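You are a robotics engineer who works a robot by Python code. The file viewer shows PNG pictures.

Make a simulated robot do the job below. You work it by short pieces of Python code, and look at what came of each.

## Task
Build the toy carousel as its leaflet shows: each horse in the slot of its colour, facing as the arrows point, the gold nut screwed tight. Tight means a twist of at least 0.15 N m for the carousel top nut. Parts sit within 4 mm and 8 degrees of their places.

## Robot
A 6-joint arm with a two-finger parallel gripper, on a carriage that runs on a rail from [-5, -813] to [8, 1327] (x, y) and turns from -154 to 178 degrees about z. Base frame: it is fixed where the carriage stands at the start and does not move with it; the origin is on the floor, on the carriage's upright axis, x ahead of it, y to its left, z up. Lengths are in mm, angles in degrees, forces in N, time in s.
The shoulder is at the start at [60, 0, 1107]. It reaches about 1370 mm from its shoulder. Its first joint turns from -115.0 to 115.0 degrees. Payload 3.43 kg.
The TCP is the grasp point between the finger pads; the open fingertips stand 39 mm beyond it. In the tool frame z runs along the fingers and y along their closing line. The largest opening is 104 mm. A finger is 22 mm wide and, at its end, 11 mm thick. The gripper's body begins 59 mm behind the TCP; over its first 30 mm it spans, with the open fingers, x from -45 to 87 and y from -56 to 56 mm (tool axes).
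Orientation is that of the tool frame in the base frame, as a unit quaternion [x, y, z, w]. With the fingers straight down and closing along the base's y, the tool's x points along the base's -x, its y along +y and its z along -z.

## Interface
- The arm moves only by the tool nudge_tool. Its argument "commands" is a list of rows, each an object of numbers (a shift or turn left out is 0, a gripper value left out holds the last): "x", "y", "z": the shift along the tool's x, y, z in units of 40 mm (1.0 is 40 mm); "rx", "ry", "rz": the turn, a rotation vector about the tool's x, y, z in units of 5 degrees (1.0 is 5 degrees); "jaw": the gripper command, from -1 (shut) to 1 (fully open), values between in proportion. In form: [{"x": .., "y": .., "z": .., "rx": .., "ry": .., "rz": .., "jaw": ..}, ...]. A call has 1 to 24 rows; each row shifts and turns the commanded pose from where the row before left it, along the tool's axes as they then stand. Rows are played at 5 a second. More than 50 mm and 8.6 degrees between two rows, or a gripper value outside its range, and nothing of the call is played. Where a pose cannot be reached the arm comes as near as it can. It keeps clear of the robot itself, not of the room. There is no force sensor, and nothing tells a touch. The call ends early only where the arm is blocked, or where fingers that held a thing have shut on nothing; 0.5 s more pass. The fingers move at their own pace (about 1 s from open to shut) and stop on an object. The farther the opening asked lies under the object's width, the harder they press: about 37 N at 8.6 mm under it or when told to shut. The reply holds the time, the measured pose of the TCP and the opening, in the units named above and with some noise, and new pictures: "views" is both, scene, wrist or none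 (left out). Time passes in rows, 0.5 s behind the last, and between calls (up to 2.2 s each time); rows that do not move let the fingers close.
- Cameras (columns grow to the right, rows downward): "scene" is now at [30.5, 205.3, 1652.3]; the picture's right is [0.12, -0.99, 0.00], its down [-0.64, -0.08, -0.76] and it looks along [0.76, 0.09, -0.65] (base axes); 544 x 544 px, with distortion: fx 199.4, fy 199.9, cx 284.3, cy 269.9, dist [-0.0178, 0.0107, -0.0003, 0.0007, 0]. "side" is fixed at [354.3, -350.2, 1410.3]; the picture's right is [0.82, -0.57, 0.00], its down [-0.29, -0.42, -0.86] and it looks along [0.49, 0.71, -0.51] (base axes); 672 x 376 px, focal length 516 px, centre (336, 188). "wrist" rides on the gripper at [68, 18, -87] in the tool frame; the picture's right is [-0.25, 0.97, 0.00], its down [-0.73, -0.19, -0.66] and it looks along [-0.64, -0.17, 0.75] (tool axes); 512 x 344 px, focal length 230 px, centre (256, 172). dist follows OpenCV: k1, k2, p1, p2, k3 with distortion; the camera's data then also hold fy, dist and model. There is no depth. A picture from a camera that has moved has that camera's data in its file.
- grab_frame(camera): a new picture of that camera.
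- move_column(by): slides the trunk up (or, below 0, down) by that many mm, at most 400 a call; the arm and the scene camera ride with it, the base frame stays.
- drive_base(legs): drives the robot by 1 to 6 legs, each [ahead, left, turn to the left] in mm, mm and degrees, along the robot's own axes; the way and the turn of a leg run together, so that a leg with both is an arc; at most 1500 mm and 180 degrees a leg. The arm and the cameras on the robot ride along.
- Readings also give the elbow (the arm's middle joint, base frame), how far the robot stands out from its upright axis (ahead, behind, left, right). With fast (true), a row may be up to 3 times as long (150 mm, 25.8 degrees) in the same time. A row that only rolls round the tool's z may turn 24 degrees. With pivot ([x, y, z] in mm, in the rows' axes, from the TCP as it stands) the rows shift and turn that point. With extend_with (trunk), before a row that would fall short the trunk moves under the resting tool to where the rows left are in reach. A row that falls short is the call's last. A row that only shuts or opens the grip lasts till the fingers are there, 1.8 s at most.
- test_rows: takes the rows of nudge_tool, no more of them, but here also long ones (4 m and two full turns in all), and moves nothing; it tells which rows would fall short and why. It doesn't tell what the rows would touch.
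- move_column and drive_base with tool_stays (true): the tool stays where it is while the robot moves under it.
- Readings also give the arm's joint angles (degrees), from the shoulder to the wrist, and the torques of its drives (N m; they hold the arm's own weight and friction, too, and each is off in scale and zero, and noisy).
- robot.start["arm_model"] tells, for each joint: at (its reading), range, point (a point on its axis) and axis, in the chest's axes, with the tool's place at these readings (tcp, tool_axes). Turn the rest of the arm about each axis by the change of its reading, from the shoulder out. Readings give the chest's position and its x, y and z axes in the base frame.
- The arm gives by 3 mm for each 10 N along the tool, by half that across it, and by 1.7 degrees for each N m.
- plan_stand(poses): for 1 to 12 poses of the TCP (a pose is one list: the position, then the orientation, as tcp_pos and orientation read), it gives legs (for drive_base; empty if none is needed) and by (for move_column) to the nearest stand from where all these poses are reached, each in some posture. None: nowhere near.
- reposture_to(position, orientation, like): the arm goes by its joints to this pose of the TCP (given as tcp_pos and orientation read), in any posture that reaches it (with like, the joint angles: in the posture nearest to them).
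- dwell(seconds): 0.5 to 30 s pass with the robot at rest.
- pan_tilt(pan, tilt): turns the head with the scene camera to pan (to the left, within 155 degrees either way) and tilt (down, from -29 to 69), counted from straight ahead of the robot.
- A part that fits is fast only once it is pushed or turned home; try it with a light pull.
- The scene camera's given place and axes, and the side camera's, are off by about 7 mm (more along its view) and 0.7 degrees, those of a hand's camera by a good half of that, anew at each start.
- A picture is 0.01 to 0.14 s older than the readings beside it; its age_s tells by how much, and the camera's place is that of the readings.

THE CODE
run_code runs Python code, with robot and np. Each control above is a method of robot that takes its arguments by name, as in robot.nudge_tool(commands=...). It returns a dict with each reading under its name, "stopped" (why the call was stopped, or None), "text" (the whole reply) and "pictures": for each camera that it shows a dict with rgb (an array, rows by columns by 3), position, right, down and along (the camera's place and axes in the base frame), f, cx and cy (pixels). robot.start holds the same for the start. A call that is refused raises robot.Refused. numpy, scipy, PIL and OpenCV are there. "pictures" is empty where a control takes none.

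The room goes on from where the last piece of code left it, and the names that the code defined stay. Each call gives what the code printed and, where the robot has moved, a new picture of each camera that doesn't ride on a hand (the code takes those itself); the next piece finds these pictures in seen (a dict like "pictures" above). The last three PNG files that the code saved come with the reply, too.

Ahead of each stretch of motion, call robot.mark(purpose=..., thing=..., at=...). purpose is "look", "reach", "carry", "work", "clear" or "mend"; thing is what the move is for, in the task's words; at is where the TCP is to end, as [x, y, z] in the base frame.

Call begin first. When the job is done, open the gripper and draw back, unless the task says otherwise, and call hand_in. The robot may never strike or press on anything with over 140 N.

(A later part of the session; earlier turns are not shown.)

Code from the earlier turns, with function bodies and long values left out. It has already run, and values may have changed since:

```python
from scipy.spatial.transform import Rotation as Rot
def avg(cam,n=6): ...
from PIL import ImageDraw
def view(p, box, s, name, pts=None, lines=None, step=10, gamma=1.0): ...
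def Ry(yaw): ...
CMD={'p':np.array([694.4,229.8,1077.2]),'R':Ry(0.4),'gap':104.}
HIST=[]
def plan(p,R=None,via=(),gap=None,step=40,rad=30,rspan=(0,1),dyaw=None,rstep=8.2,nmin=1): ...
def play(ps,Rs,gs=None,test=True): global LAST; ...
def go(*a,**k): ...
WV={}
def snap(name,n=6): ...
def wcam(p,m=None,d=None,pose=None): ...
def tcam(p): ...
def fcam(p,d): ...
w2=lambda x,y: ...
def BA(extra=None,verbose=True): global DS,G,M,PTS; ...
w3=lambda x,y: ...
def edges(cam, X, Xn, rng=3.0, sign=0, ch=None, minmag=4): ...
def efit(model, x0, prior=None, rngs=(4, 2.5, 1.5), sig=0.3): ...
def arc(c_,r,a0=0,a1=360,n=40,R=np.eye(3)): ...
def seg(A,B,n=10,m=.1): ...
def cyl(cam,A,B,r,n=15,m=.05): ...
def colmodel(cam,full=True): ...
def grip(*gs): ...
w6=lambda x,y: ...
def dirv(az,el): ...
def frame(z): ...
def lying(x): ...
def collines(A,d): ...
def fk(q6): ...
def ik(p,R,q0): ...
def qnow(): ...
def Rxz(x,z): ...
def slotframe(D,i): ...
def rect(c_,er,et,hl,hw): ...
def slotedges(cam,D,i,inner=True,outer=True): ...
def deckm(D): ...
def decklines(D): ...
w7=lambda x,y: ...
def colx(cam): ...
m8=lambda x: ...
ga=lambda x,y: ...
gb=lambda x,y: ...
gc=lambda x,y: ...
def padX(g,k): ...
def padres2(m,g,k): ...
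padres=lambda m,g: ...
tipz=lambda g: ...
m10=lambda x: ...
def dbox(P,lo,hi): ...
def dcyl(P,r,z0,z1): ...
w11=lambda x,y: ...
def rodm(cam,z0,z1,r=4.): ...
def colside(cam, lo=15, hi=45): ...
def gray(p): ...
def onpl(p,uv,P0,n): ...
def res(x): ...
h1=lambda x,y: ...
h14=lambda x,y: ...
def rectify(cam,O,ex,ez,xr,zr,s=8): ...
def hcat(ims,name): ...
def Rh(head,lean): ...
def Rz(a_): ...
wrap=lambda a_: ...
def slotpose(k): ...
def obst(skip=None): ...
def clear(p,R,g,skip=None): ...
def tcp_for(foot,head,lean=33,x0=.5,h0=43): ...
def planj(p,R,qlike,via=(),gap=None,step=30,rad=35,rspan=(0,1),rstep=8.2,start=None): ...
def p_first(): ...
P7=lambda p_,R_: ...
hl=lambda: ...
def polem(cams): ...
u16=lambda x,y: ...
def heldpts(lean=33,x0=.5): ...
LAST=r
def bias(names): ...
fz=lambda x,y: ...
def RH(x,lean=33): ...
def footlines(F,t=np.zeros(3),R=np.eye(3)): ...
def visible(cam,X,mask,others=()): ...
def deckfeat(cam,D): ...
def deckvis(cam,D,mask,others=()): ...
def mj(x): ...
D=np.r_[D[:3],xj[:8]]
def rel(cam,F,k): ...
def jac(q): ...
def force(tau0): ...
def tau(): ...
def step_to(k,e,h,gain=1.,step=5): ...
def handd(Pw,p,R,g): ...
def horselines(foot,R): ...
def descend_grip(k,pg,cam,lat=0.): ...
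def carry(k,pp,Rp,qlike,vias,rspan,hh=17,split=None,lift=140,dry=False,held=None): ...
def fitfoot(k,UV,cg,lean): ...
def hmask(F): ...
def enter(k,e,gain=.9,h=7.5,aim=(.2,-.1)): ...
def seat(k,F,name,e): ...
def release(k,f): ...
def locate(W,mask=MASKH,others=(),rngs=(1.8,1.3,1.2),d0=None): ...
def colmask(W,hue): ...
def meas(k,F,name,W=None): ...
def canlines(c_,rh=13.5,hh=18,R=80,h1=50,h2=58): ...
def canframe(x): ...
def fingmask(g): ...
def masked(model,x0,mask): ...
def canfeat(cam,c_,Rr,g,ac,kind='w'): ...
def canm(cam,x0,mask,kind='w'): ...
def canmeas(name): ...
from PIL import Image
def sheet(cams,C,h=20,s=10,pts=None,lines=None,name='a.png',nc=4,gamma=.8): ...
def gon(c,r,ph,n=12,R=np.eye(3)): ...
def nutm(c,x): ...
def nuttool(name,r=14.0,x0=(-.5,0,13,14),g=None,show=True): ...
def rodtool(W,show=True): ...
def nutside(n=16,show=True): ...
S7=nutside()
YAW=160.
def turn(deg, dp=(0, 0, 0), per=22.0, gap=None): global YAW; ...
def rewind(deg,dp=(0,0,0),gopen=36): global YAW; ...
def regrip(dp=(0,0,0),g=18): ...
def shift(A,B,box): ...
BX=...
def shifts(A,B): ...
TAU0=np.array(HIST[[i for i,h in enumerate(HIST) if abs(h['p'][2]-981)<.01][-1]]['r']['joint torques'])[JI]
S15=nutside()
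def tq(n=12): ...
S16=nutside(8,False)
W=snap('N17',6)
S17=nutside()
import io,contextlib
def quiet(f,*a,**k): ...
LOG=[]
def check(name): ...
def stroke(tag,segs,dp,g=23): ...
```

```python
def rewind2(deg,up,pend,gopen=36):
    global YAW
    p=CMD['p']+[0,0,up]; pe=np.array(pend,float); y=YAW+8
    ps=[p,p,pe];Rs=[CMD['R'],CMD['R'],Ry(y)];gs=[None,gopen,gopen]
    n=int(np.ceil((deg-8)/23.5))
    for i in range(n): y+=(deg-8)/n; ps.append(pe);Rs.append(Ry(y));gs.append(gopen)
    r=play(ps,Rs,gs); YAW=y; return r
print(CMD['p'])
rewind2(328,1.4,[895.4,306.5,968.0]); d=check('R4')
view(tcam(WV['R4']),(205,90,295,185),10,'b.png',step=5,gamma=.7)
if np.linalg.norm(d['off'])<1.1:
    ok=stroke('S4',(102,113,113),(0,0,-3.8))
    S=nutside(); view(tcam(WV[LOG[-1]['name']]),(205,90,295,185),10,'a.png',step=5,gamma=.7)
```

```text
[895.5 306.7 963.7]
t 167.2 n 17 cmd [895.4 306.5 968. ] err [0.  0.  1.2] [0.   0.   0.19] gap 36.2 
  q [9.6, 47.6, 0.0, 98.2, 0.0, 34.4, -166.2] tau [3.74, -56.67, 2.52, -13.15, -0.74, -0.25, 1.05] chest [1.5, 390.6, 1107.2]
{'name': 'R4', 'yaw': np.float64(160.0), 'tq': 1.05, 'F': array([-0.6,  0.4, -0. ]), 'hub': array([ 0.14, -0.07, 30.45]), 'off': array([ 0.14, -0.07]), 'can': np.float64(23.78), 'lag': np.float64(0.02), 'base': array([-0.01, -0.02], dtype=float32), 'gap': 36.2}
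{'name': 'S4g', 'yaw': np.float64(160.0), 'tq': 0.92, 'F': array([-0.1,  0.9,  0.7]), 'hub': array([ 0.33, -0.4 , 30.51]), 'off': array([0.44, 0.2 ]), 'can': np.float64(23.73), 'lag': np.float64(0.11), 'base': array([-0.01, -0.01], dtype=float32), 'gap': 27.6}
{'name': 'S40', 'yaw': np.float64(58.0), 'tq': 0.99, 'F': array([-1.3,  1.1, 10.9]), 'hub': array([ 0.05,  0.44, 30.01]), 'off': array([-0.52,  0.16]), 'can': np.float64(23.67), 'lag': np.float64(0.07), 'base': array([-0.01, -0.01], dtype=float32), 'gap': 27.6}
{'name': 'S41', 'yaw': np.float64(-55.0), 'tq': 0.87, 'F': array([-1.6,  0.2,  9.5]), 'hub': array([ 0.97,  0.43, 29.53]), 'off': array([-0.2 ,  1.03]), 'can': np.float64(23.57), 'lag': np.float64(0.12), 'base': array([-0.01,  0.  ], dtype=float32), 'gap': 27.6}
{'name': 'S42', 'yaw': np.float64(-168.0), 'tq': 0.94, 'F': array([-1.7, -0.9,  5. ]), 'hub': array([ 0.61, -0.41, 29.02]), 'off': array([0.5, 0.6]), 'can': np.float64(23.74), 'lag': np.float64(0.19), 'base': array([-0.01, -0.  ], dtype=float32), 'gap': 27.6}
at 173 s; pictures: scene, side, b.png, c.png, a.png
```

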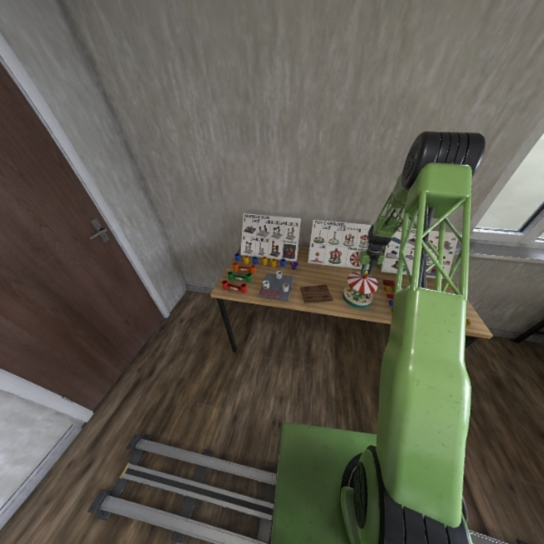

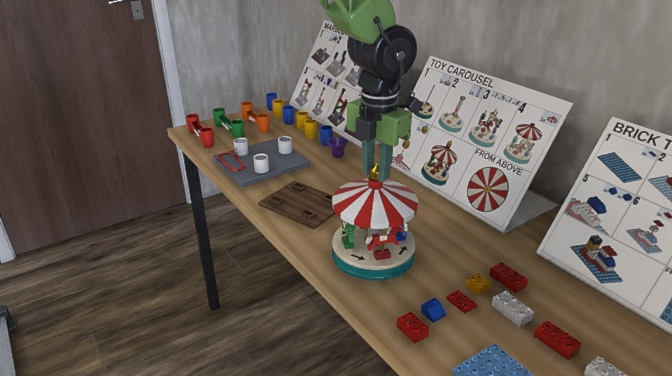

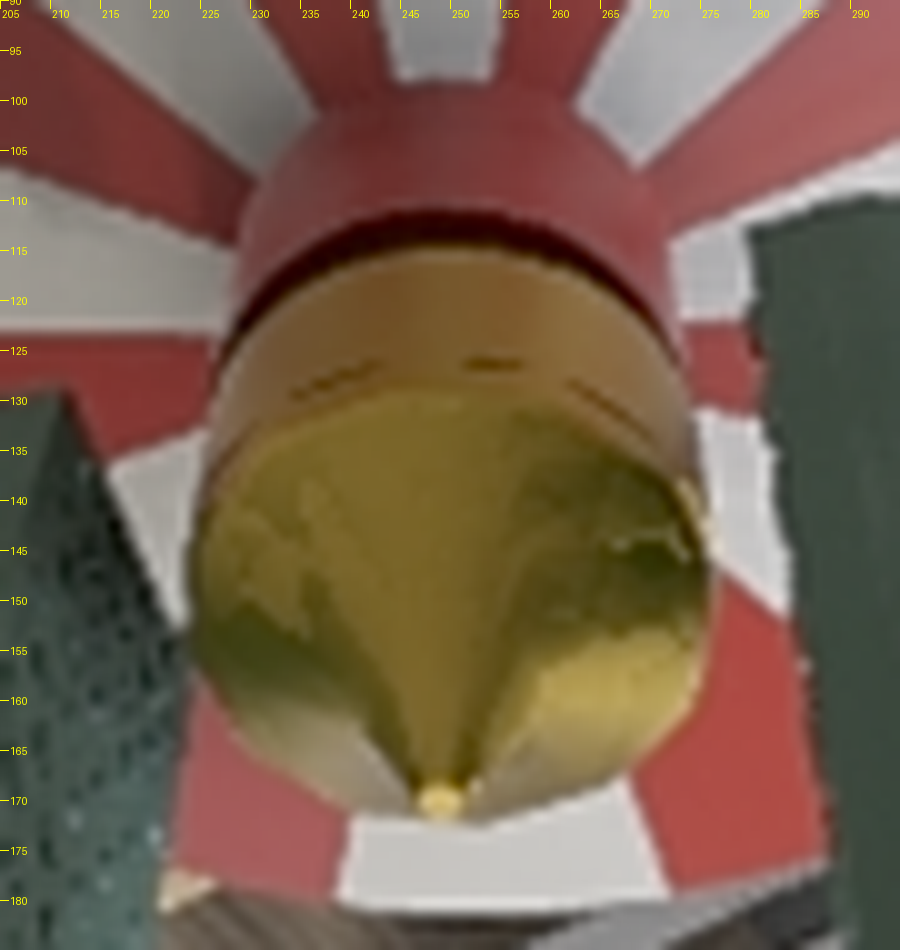

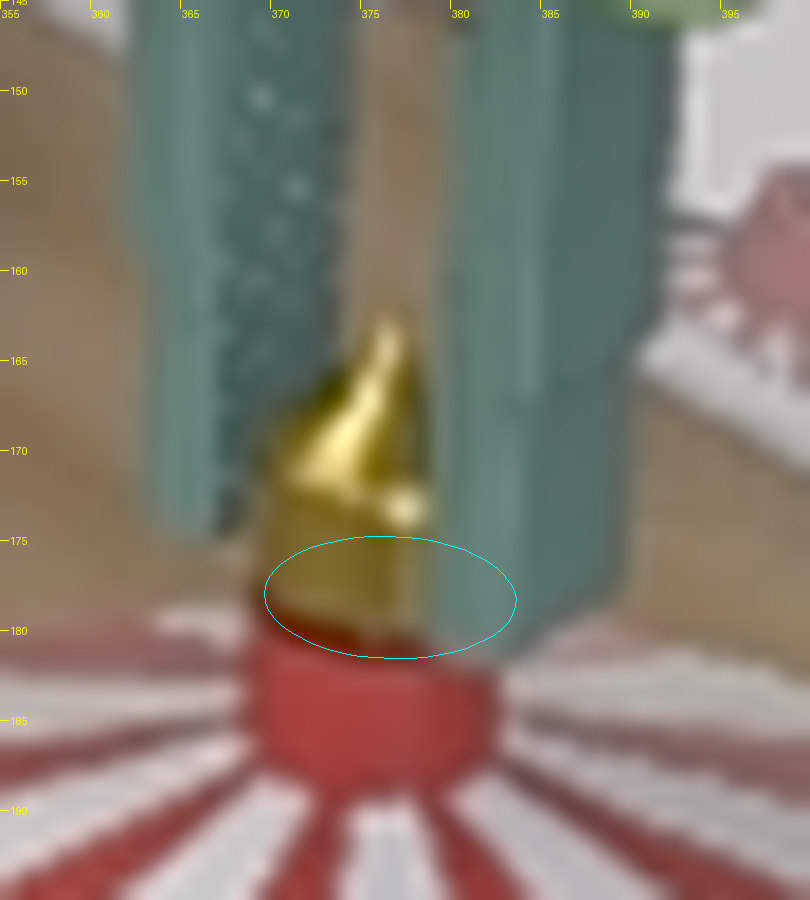

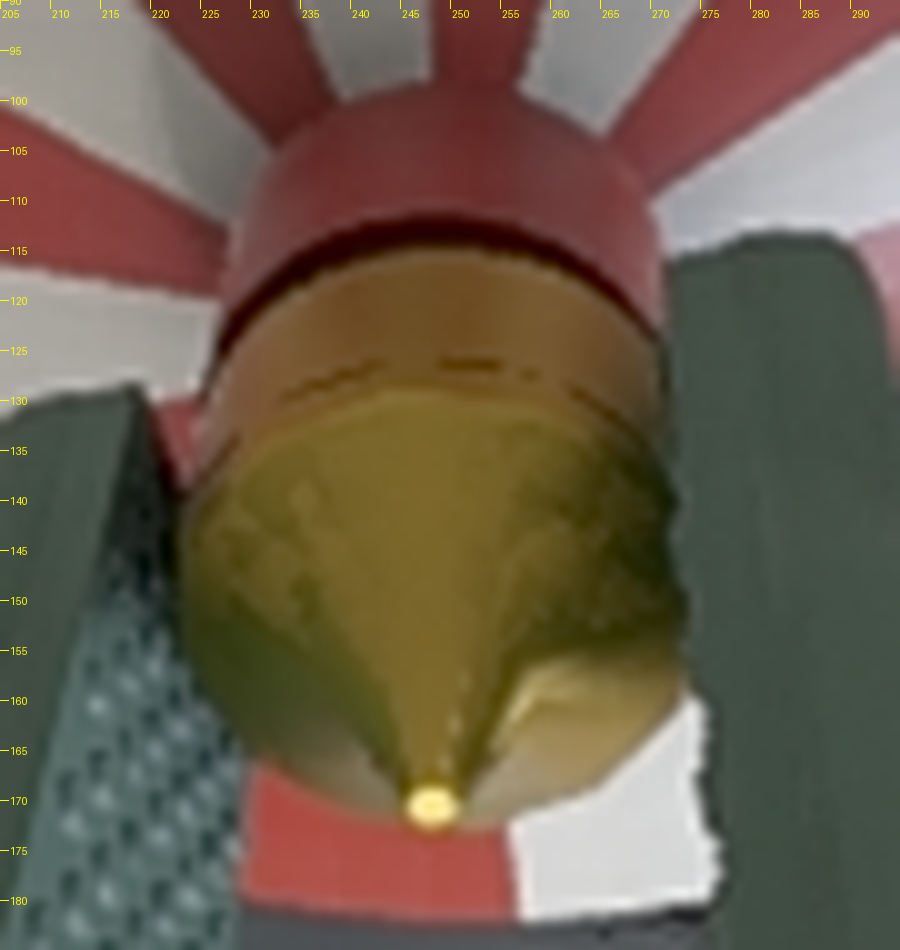

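```python
rewind2(328,1.5,[895.4,306.5,967.6]); d=check('R5')
view(tcam(WV['R5']),(205,90,295,185),10,'b.png',step=5,gamma=.7)
if np.linalg.norm(d['off'])<1.1:
    ok=stroke('S5',(140,70,59,59),(0,0,-3.9),g=23.5)
    S=nutside(); view(tcam(WV[LOG[-1]['name']]),(205,90,295,185),10,'a.png',step=5,gamma=.7)
```

```text
t 177.9 n 17 cmd [895.4 306.5 967.6] err [ 0.2  0.1 -0.1] [-0.07  0.25  0.19] gap 36.2 
  q [9.5, 47.8, 0.0, 98.0, -0.2, 34.4, -166.0] tau [4.18, -55.89, 2.78, -12.67, -0.73, -0.29, 0.88] chest [1.6, 390.7, 1107.2]
{'name': 'R5', 'yaw': np.float64(160.0), 'tq': 0.88, 'F': array([-0.5,  0.8,  1.1]), 'hub': array([-0.4 ,  0.02, 28.13]), 'off': array([-0.51,  0.03]), 'can': np.float64(23.75), 'lag': np.float64(0.05), 'base': array([-0.02, -0.01], dtype=float32), 'gap': 36.2}
{'name': 'S5g', 'yaw': np.float64(160.0), 'tq': 0.85, 'F': array([-1.1, -0.2, -3.2]), 'hub': array([-0.51, -0.44, 27.49]), 'off': array([-0.46,  0.56]), 'can': np.float64(23.69), 'lag': np.float64(0.09), 'base': array([-0.02, -0.02], dtype=float32), 'gap': 27.8}
{'name': 'S50', 'yaw': np.float64(20.0), 'tq': 0.95, 'F': array([-4. ,  0.4,  4.2]), 'hub': array([-0.66,  0.68, 27.15]), 'off': array([0.21, 0.87]), 'can': np.float64(23.68), 'lag': np.float64(0.16), 'base': array([ 0.02, -0.06], dtype=float32), 'gap': 27.8}
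{'name': 'S51', 'yaw': np.float64(-50.0), 'tq': 0.85, 'F': array([-0.5,  1.1,  2.5]), 'hub': array([ 0.2 ,  0.55, 26.7 ]), 'off': array([0.19, 0.49]), 'can': np.float64(23.66), 'lag': np.float64(0.18), 'base': array([0.03, 0.04], dtype=float32), 'gap': 27.8}
{'name': 'S52', 'yaw': np.float64(-109.0), 'tq': 1.09, 'F': array([0.5, 1.5, 2.4]), 'hub': array([-0.15, -0.06, 26.24]), 'off': array([-0.13, -0.23]), 'can': np.float64(23.61), 'lag': np.float64(0.44), 'base': array([0.03, 0.02], dtype=float32), 'gap': 27.8}
{'name': 'S53', 'yaw': np.float64(-168.0), 'tq': 0.92, 'F': array([0.6, 0.7, 0.3]), 'hub': array([-0.48, -0.38, 25.02]), 'off': array([-0.63,  0.29]), 'can': np.float64(23.34), 'lag': np.float64(0.5), 'base': array([-0.11, -0.01], dtype=float32), 'gap': 27.8}
at 184 s; pictures: scene, side, b.png, c.png, a.png
```

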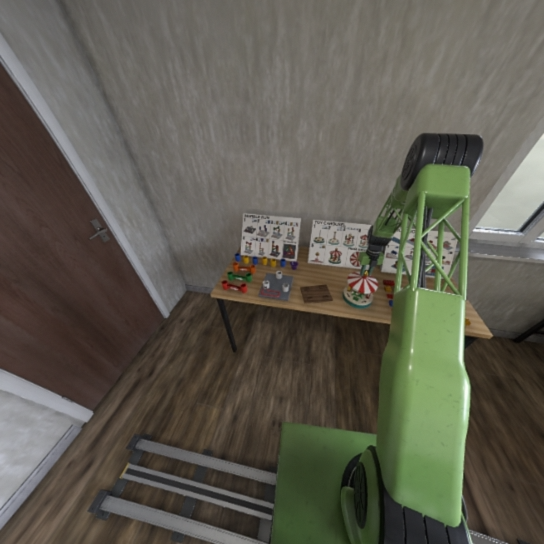

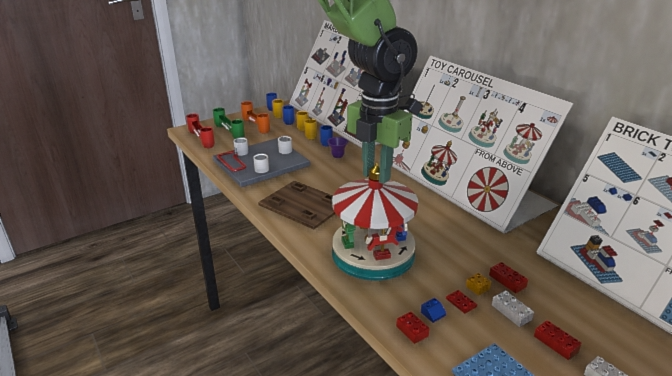

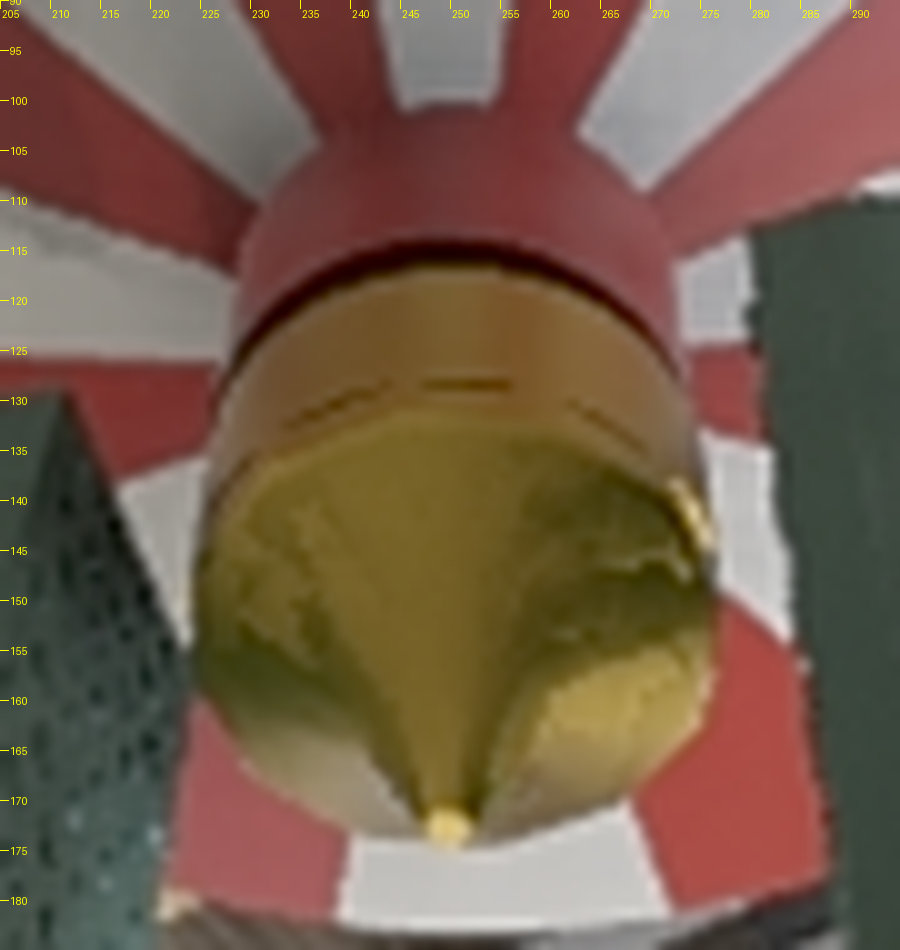

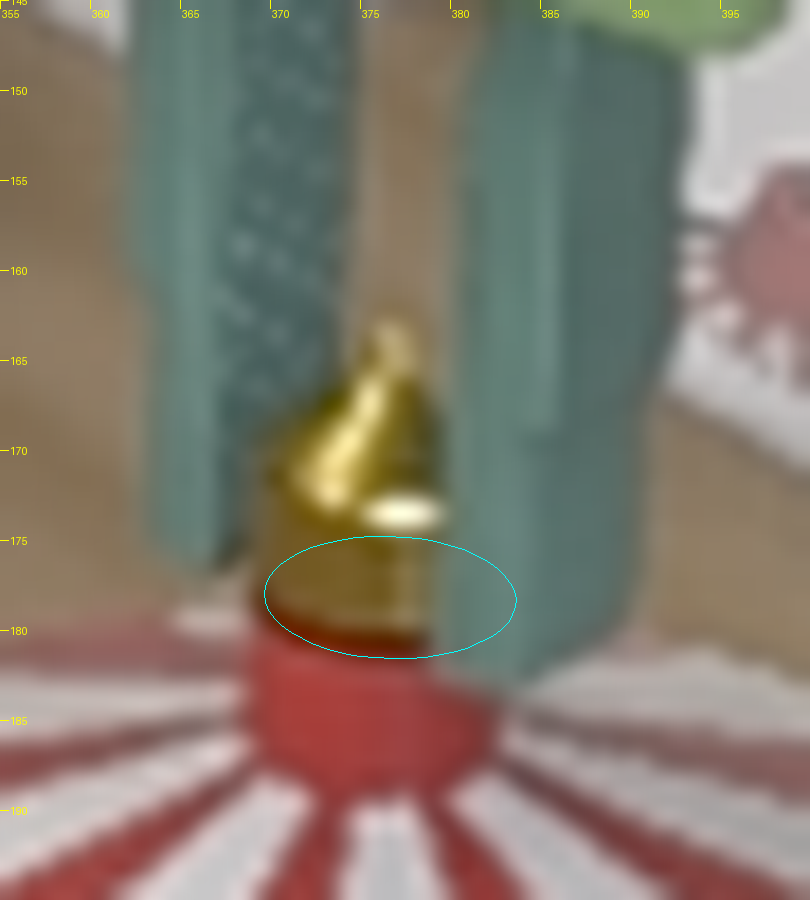

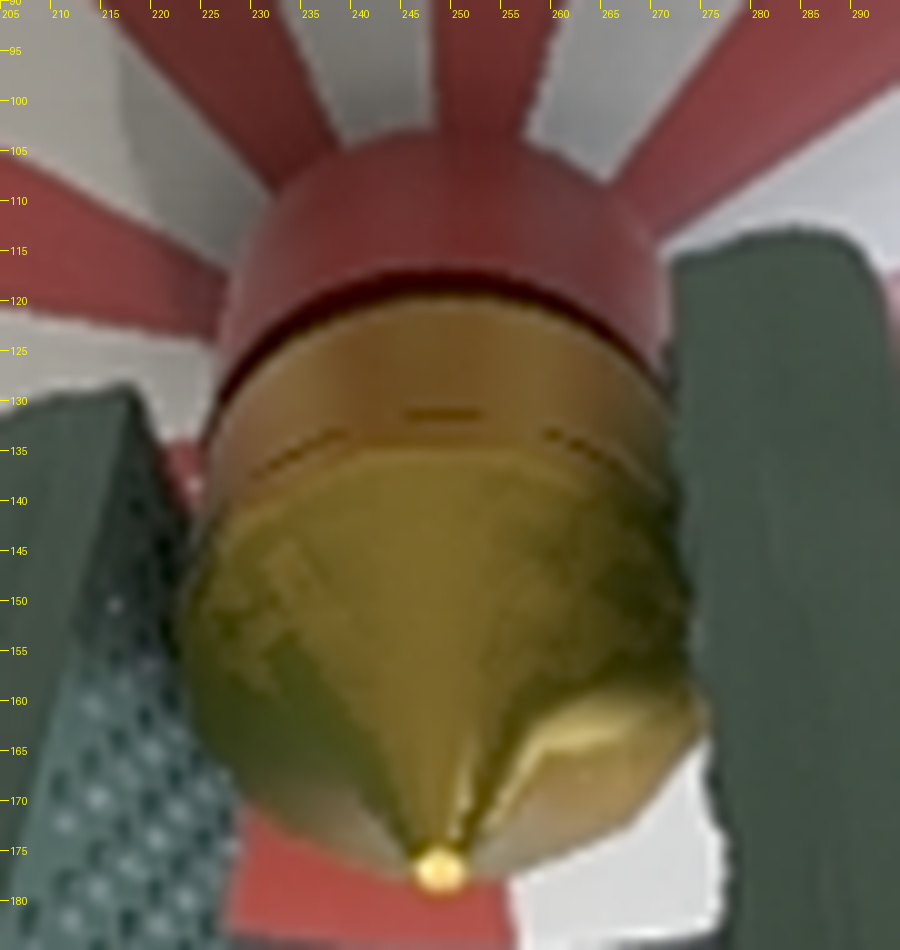

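```python
ims=[]
for k in ['S42','S5g','S50','S51','S52','S53']:
    view(tcam(WV[k]),(215,98,285,182),7,'t.png',step=10,gamma=.6); im=Image.open('t.png').copy(); ImageDraw.Draw(im).text((40,30),k,fill=(255,255,255)); ims.append(im)
out=Image.new('RGB',(ims[0].width*3,ims[0].height*2))
for i,im in enumerate(ims): out.paste(im,((i%3)*im.width,(i//3)*im.height))
import os; os.remove('t.png'); out.save('a.png')
# leaflet's finished picture and step 5
view(wcam(WV['K2']),(320,175,470,250),9,'b.png',step=0,gamma=.9)
Image.open('b.png').rotate(180).save('b.png')
```

```text
at 184 s; pictures: a.png, b.png
```

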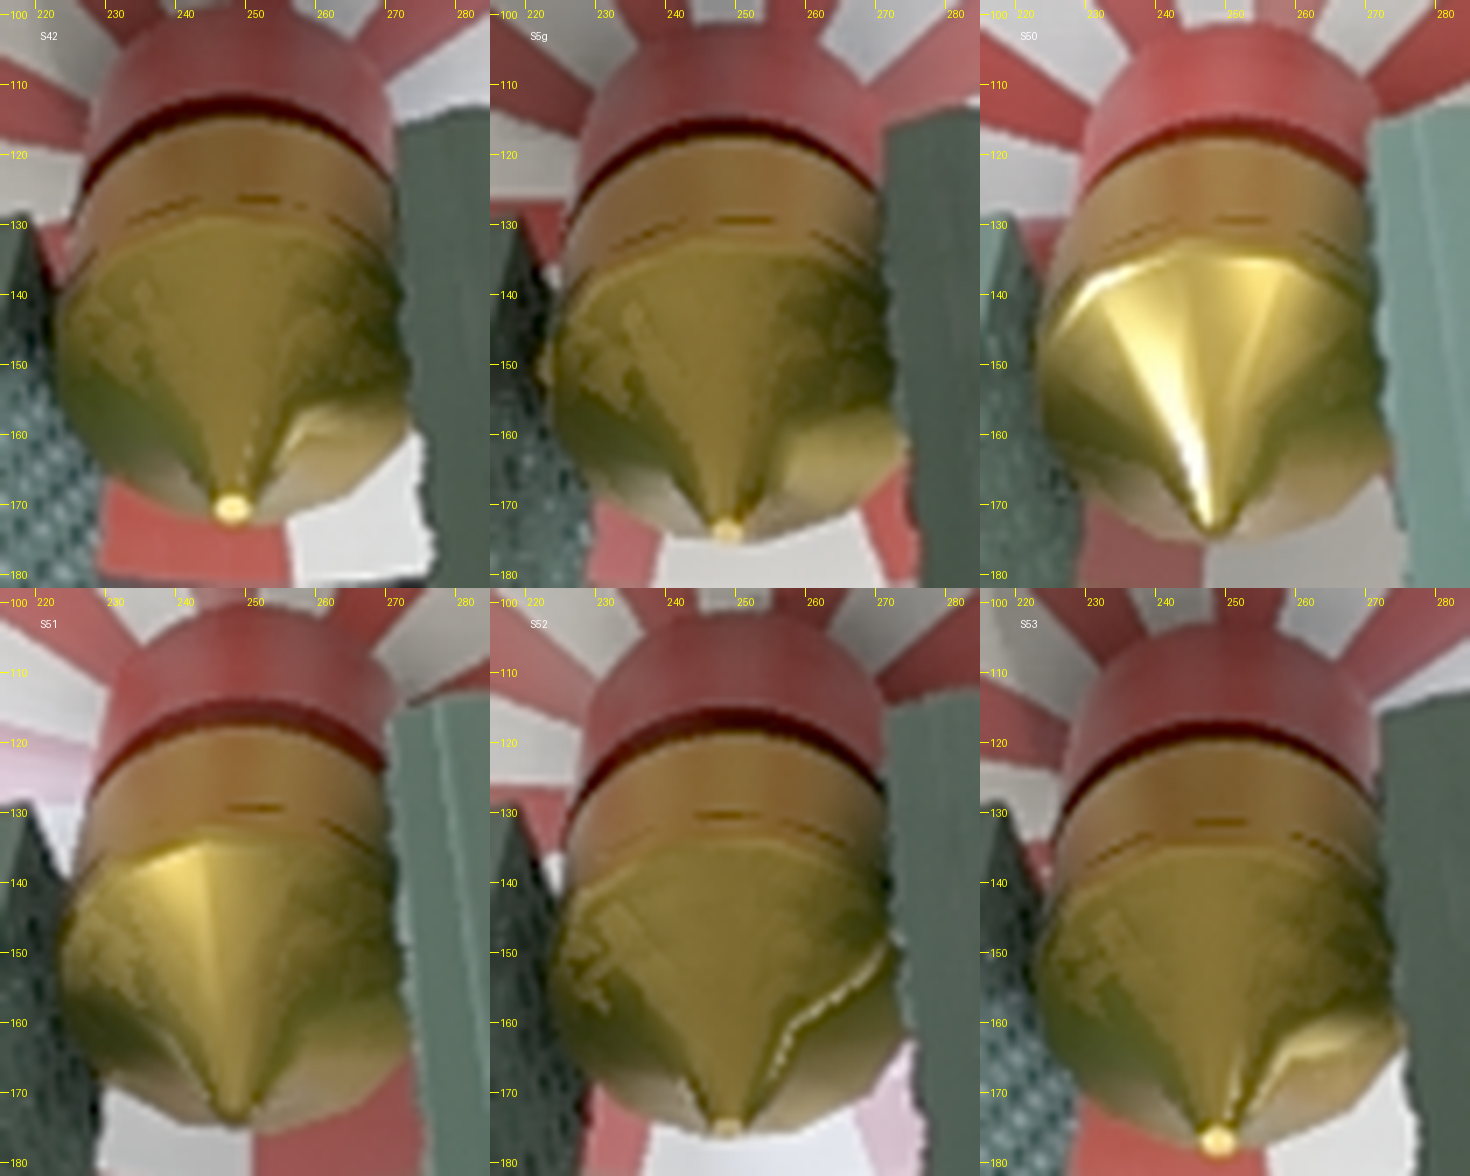

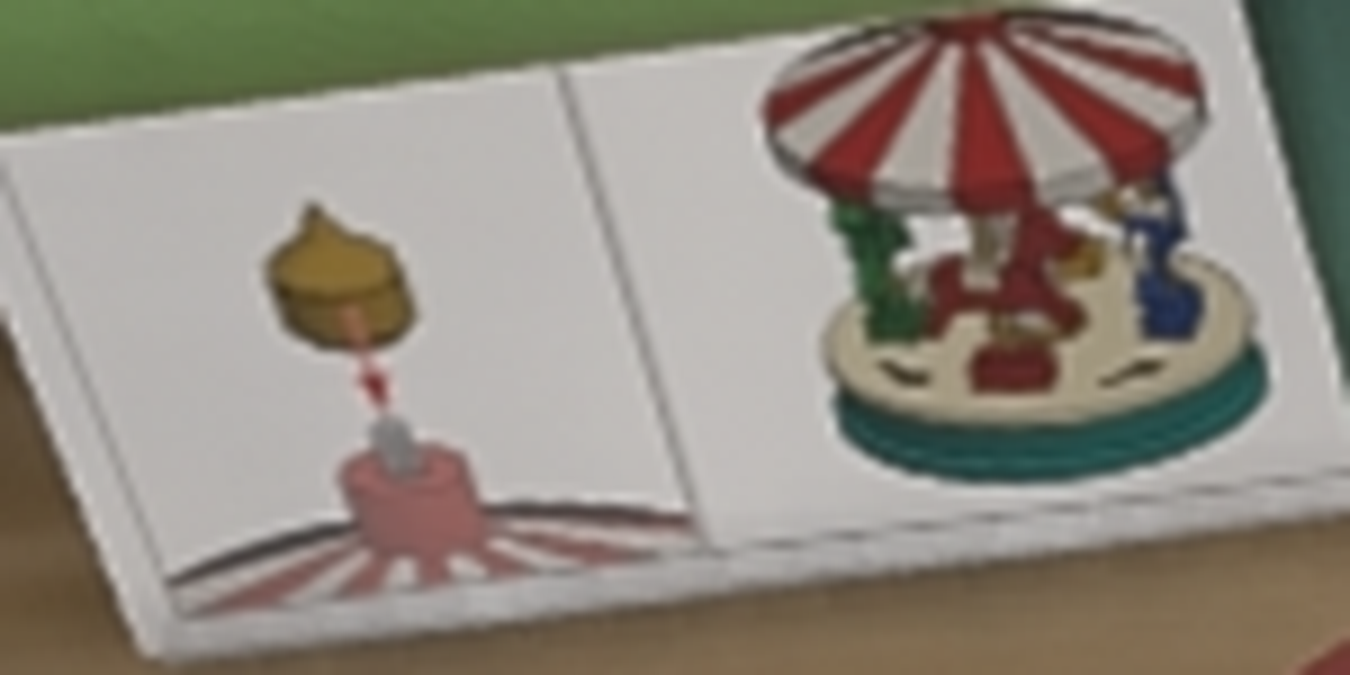

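```python
quiet(regrip,(0,0,0),17); d=check('T0')
quiet(go,CMD['p']+[0,0,-4.0]); d=check('T1')
turn(6,per=2); d=check('T2')
view(tcam(WV['T2']),(205,90,295,185),10,'a.png',step=5,gamma=.7)
```

```text
{'name': 'T0', 'yaw': np.float64(-168.0), 'tq': 0.87, 'F': array([-0. ,  0.5,  0.1]), 'hub': array([-0.48, -0.47, 24.94]), 'off': array([-0.66,  0.38]), 'can': np.float64(23.46), 'lag': np.float64(0.37), 'base': array([-0.11, -0.02], dtype=float32), 'gap': 27.8}
{'name': 'T1', 'yaw': np.float64(-168.0), 'tq': 0.93, 'F': array([ 1.8,  0.9, 10.5]), 'hub': array([-0.46, -0.45, 24.9 ]), 'off': array([-0.61,  0.37]), 'can': np.float64(23.46), 'lag': np.float64(0.37), 'base': array([-0.09,  0.  ], dtype=float32), 'gap': 27.8}
t 186.1 n 3 cmd [895.4 306.5 959.7] err [-0.9  1.1  3.2] [-0.01  0.23  0.31] gap 27.7 
  q [9.5, 48.0, 0.0, 98.1, -0.1, 34.1, 167.7] tau [2.16, -51.09, 2.89, -10.32, -0.23, 0.01, 1.07] chest [1.2, 390.4, 1107.2]
yaw -174.00000000000003 [0.0, -340.0]
{'name': 'T2', 'yaw': np.float64(-174.0), 'tq': 1.07, 'F': array([ 0.6, -2. ,  6.5]), 'hub': array([ 0.06, -0.5 , 24.69]), 'off': array([-0.05,  0.47]), 'can': np.float64(23.36), 'lag': np.float64(0.62), 'base': array([-0.1 , -0.01], dtype=float32), 'gap': 27.7}
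at 186 s; pictures: scene, side, a.png
```

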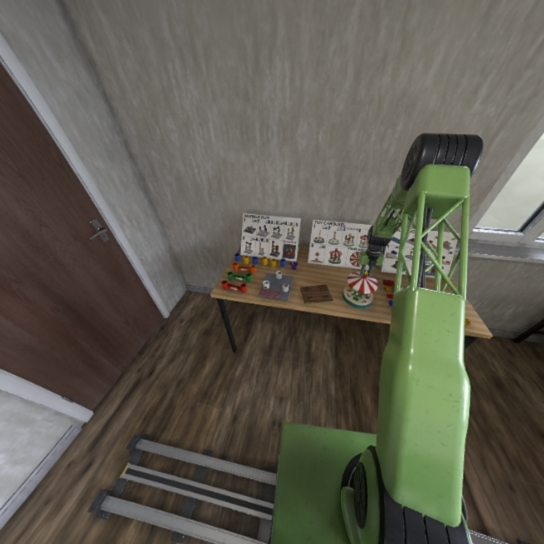

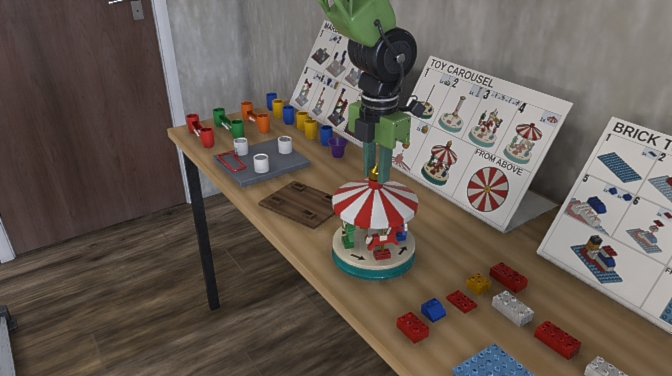

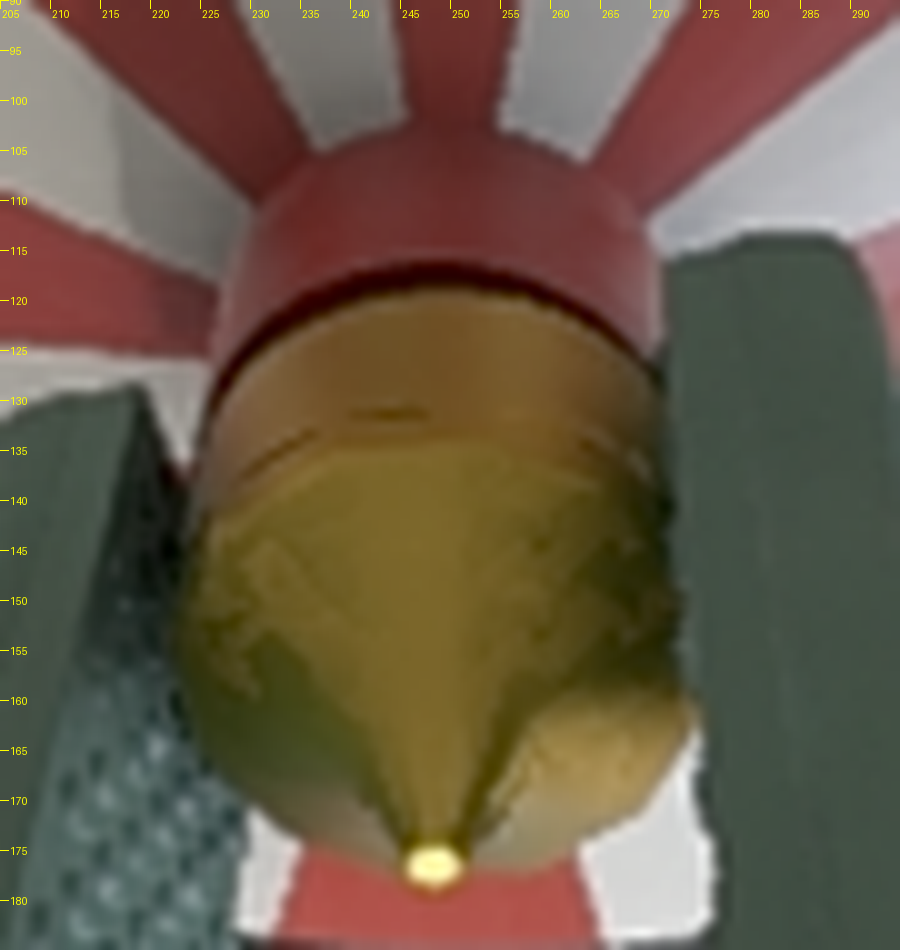

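```python
def nutphase(k,hubz,show=False):
    W=WV[k]; c=tcam(W); d=[l for l in LOG if l['name']==k][0]
    best=None
    for ph in range(0,30,5):
        x0=np.r_[d['hub'][:2],hubz,ph]
        def m(x,x0=x0):
            V=gon(np.r_[x[:2],x0[2]],13.85,x[2]); o=[]
            for i in range(12):
                a=(x0[3]+30*i+15)%360
                if 135<a<250 or a<50 or a>340: o.append((c,*seg(V[i],V[i+1],9,.1)))
            return o
        buf=io.StringIO()
        with contextlib.redirect_stdout(buf): xf=efit(m,x0[[0,1,3]],rngs=(2,1.5,1.2,1.2))
        med=float(buf.getvalue().split('med')[1])
        if best is None or med<best[0]: best=(med,xf,np.r_[xf[:2],x0[2]])
    ph=best[1][2]; print(k,'yaw',d['yaw'],'med',best[0],'xy',best[1][:2],'phase in tool',round(ph%30,1),'world',round((d['yaw']+180-ph)%30,1))
    return gon(best[2],13.85,ph)
ims=[]
for k,z in [('S5g',9.9),('S50',9.9),('S51',9.9),('S52',9.5),('S53',8.3),('T0',8.3),('T1',8.2),('T2',8.0)]:
    V=nutphase(k,z)
    view(tcam(WV[k]),(218,112,282,184),6,'t.png',step=10,gamma=.6,pts=V); im=Image.open('t.png').copy(); ImageDraw.Draw(im).text((40,30),k,fill=(255,255,255)); ims.append(im)
out=Image.new('RGB',(ims[0].width*4,ims[0].height*2))
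for i,im in enumerate(ims): out.paste(im,((i%4)*im.width,(i//4)*im.height))
os.remove('t.png'); out.save('a.png')
```

```text
S5g yaw 160.0 med 0.21 xy [-1.18  0.04] phase in tool 10.6 world 29.4
S50 yaw 20.0 med 0.15 xy [-1.23 -0.46] phase in tool 5.4 world 14.6
S51 yaw -50.0 med 0.08 xy [-1.49  0.04] phase in tool 4.0 world 6.0
S52 yaw -109.0 med 0.11 xy [-1.45 -0.24] phase in tool 25.9 world 15.1
S53 yaw -168.0 med 0.28 xy [-1.24 -0.09] phase in tool 30.0 world 12.0
T0 yaw -168.0 med 0.29 xy [-1.61 -0.16] phase in tool 21.2 world 20.8
T1 yaw -168.0 med 0.27 xy [-1.26 -0.14] phase in tool 29.7 world 12.3
T2 yaw -174.0 med 0.28 xy [-0.83  0.09] phase in tool 20.6 world 15.4
at 186 s; pictures: a.png
```

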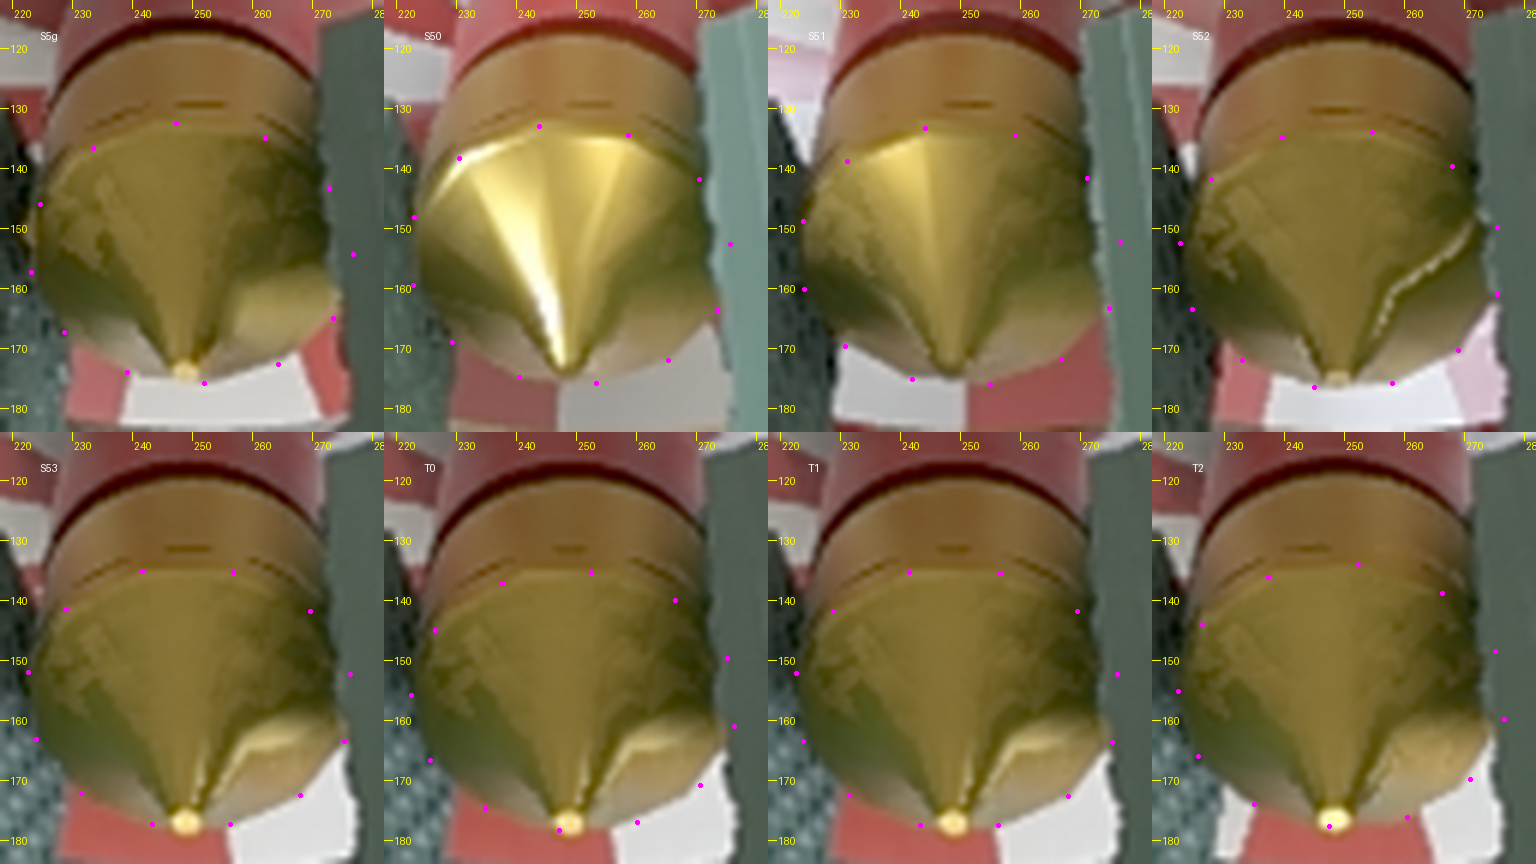

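```python
T=[]
for i in range(4):
    r=robot.dwell(seconds=0.5); LAST=r; T.append(r['joint torques'][-1]); print(r['time_s'],r['joint angles'][-1],r['joint torques'])
print(np.mean(T))
d=check('T3')
ims=[]
for k in ['T1','T2','T3']:
    view(tcam(WV[k]),(220,125,280,184),9,'t.png',step=5,gamma=.8); im=Image.open('t.png').copy(); ImageDraw.Draw(im).text((40,30),k,fill=(255,255,255)); ims.append(im)
out=Image.new('RGB',(ims[0].width*3,ims[0].height))
for i,im in enumerate(ims): out.paste(im,(i*im.width,0))
os.remove('t.png'); out.save('a.png')
```

```text
186.6 167.9 [0.87, -50.88, 2.87, -10.3, -0.11, -0.15, 0.98]
187.1 167.9 [1.16, -51.25, 2.41, -9.91, -0.14, -0.21, 0.88]
187.6 168.0 [1.08, -50.87, 2.9, -10.44, -0.31, -0.13, 0.92]
188.2 168.0 [0.7, -50.99, 2.5, -10.6, -0.28, -0.11, 0.99]
0.9424999999999999
{'name': 'T3', 'yaw': np.float64(-174.0), 'tq': 0.99, 'F': array([-0.2, -3.3,  6.7]), 'hub': array([ 0.06, -0.5 , 24.68]), 'off': array([-0.03,  0.47]), 'can': np.float64(23.25), 'lag': np.float64(0.4), 'base': array([-0.11,  0.03], dtype=float32), 'gap': 27.7}
at 188 s; pictures: scene, side, a.png
```

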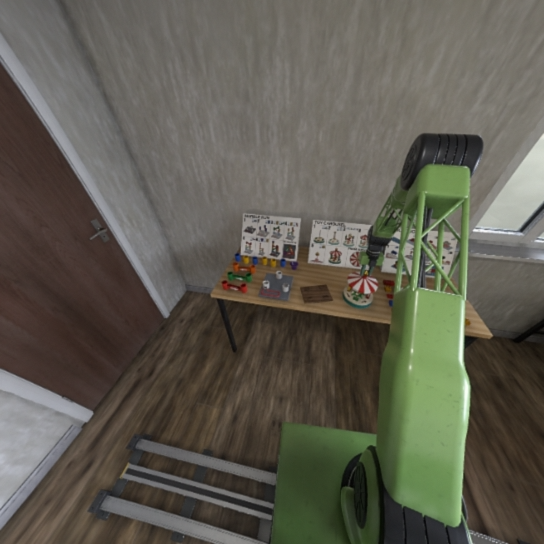

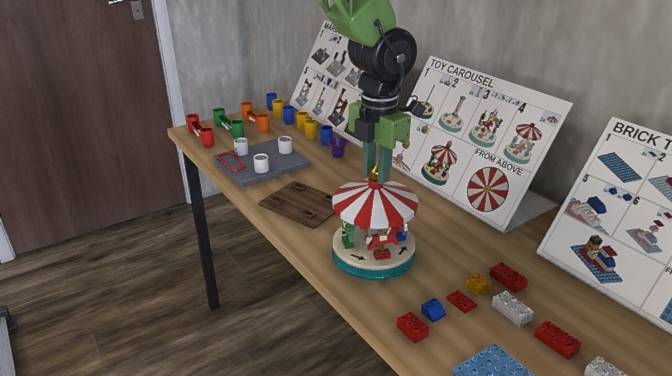

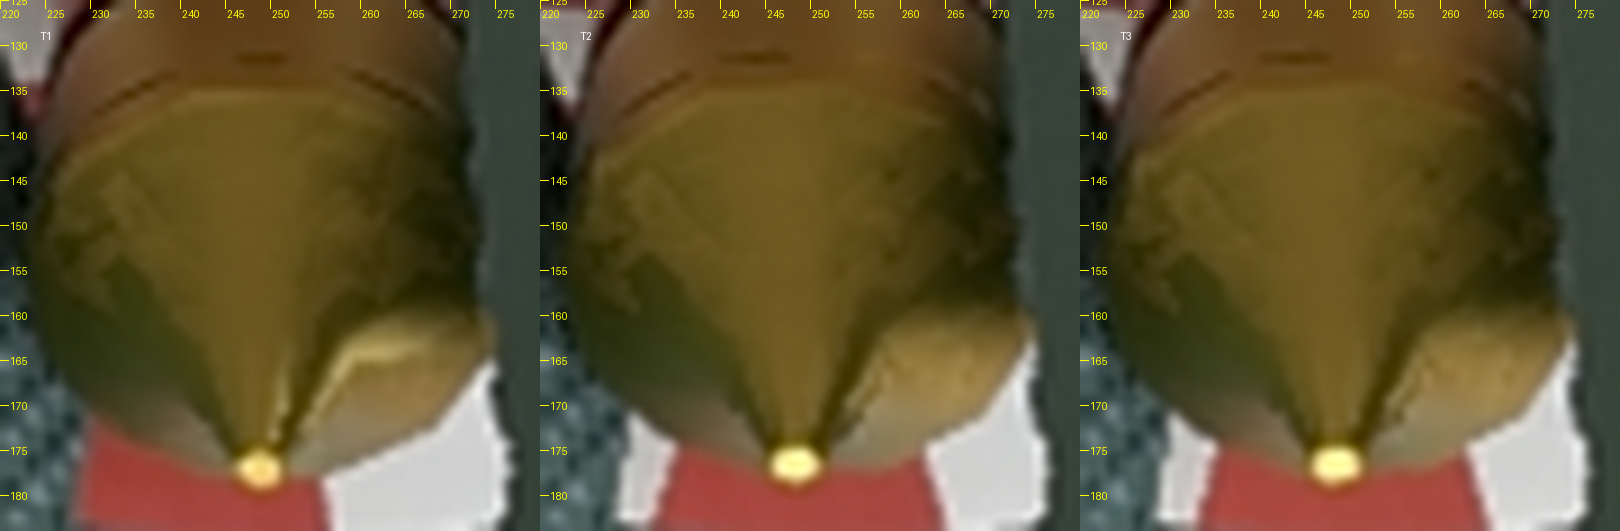

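```python
robot.mark(purpose='clear',thing='gold nut',at=[850,308,1090])
p=CMD['p']+[0,0,3.0]
play([p,p],[CMD['R']]*2,[None,50])
ps,Rs,gs=plan(np.array([850,308,1090.]),Ry(-150),via=[[895.4,306.5,1030]],rad=25,rspan=(0.05,1))
play(ps,Rs,gs)
Sf=fcam(avg('side',16),DS); shifts(S7,Sf)
view(Sf,(320,150,430,290),7,'a.png',lines=decklines(D)[:1],gamma=.85)
view(Sf,(355,150,400,195),18,'c.png',step=5,gamma=.7)
W=snap('F1',6); view(wcam(W),(0,0,512,344),2.5,'b.png',step=20,gamma=.8)
```

```text
t 188.9 n 2 cmd [895.4 306.5 962.7] err [-0.2 -1.1  1. ] [-0.01  0.11  0.07] gap 49.8 
  q [9.6, 48.0, 0.0, 98.1, -0.1, 34.1, 167.9] tau [4.42, -56.72, 3.5, -12.84, -0.54, -0.15, 0.88] chest [1.5, 390.6, 1107.2]
t 190.3 n 5 cmd [ 850.  308. 1090.] err [ 0.8 -0.1  1.9] [-0.28  0.16 -0.09] gap 49.8 
  q [9.8, 37.6, 0.0, 101.6, -0.4, 40.9, 144.2] tau [3.68, -49.5, 2.88, -14.62, -0.61, -0.21, 0.81] chest [1.6, 390.5, 1107.2]
bricks [-0.03  0.08] 0.989 | baseL [-0.44 -0.39] 0.94 | baseF [-0.65 -0.21] 0.974 | baseR [-0.32 -0.05] 0.95 | arrL [-0.78 -0.4 ] 0.914 | arrR [-0.62  0.06] 0.992 | red [-0.91 -0.22] 0.971 | canopy [-0.91 -0.25] 0.985 | hub [-0.54 -0.27] 0.975 | 
F1 cam in cmd tool [ 69.37  17.65 -88.5 ] rot [-0.18 -0.25  0.15]
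at 190 s; pictures: scene, side, a.png, c.png, b.png
```

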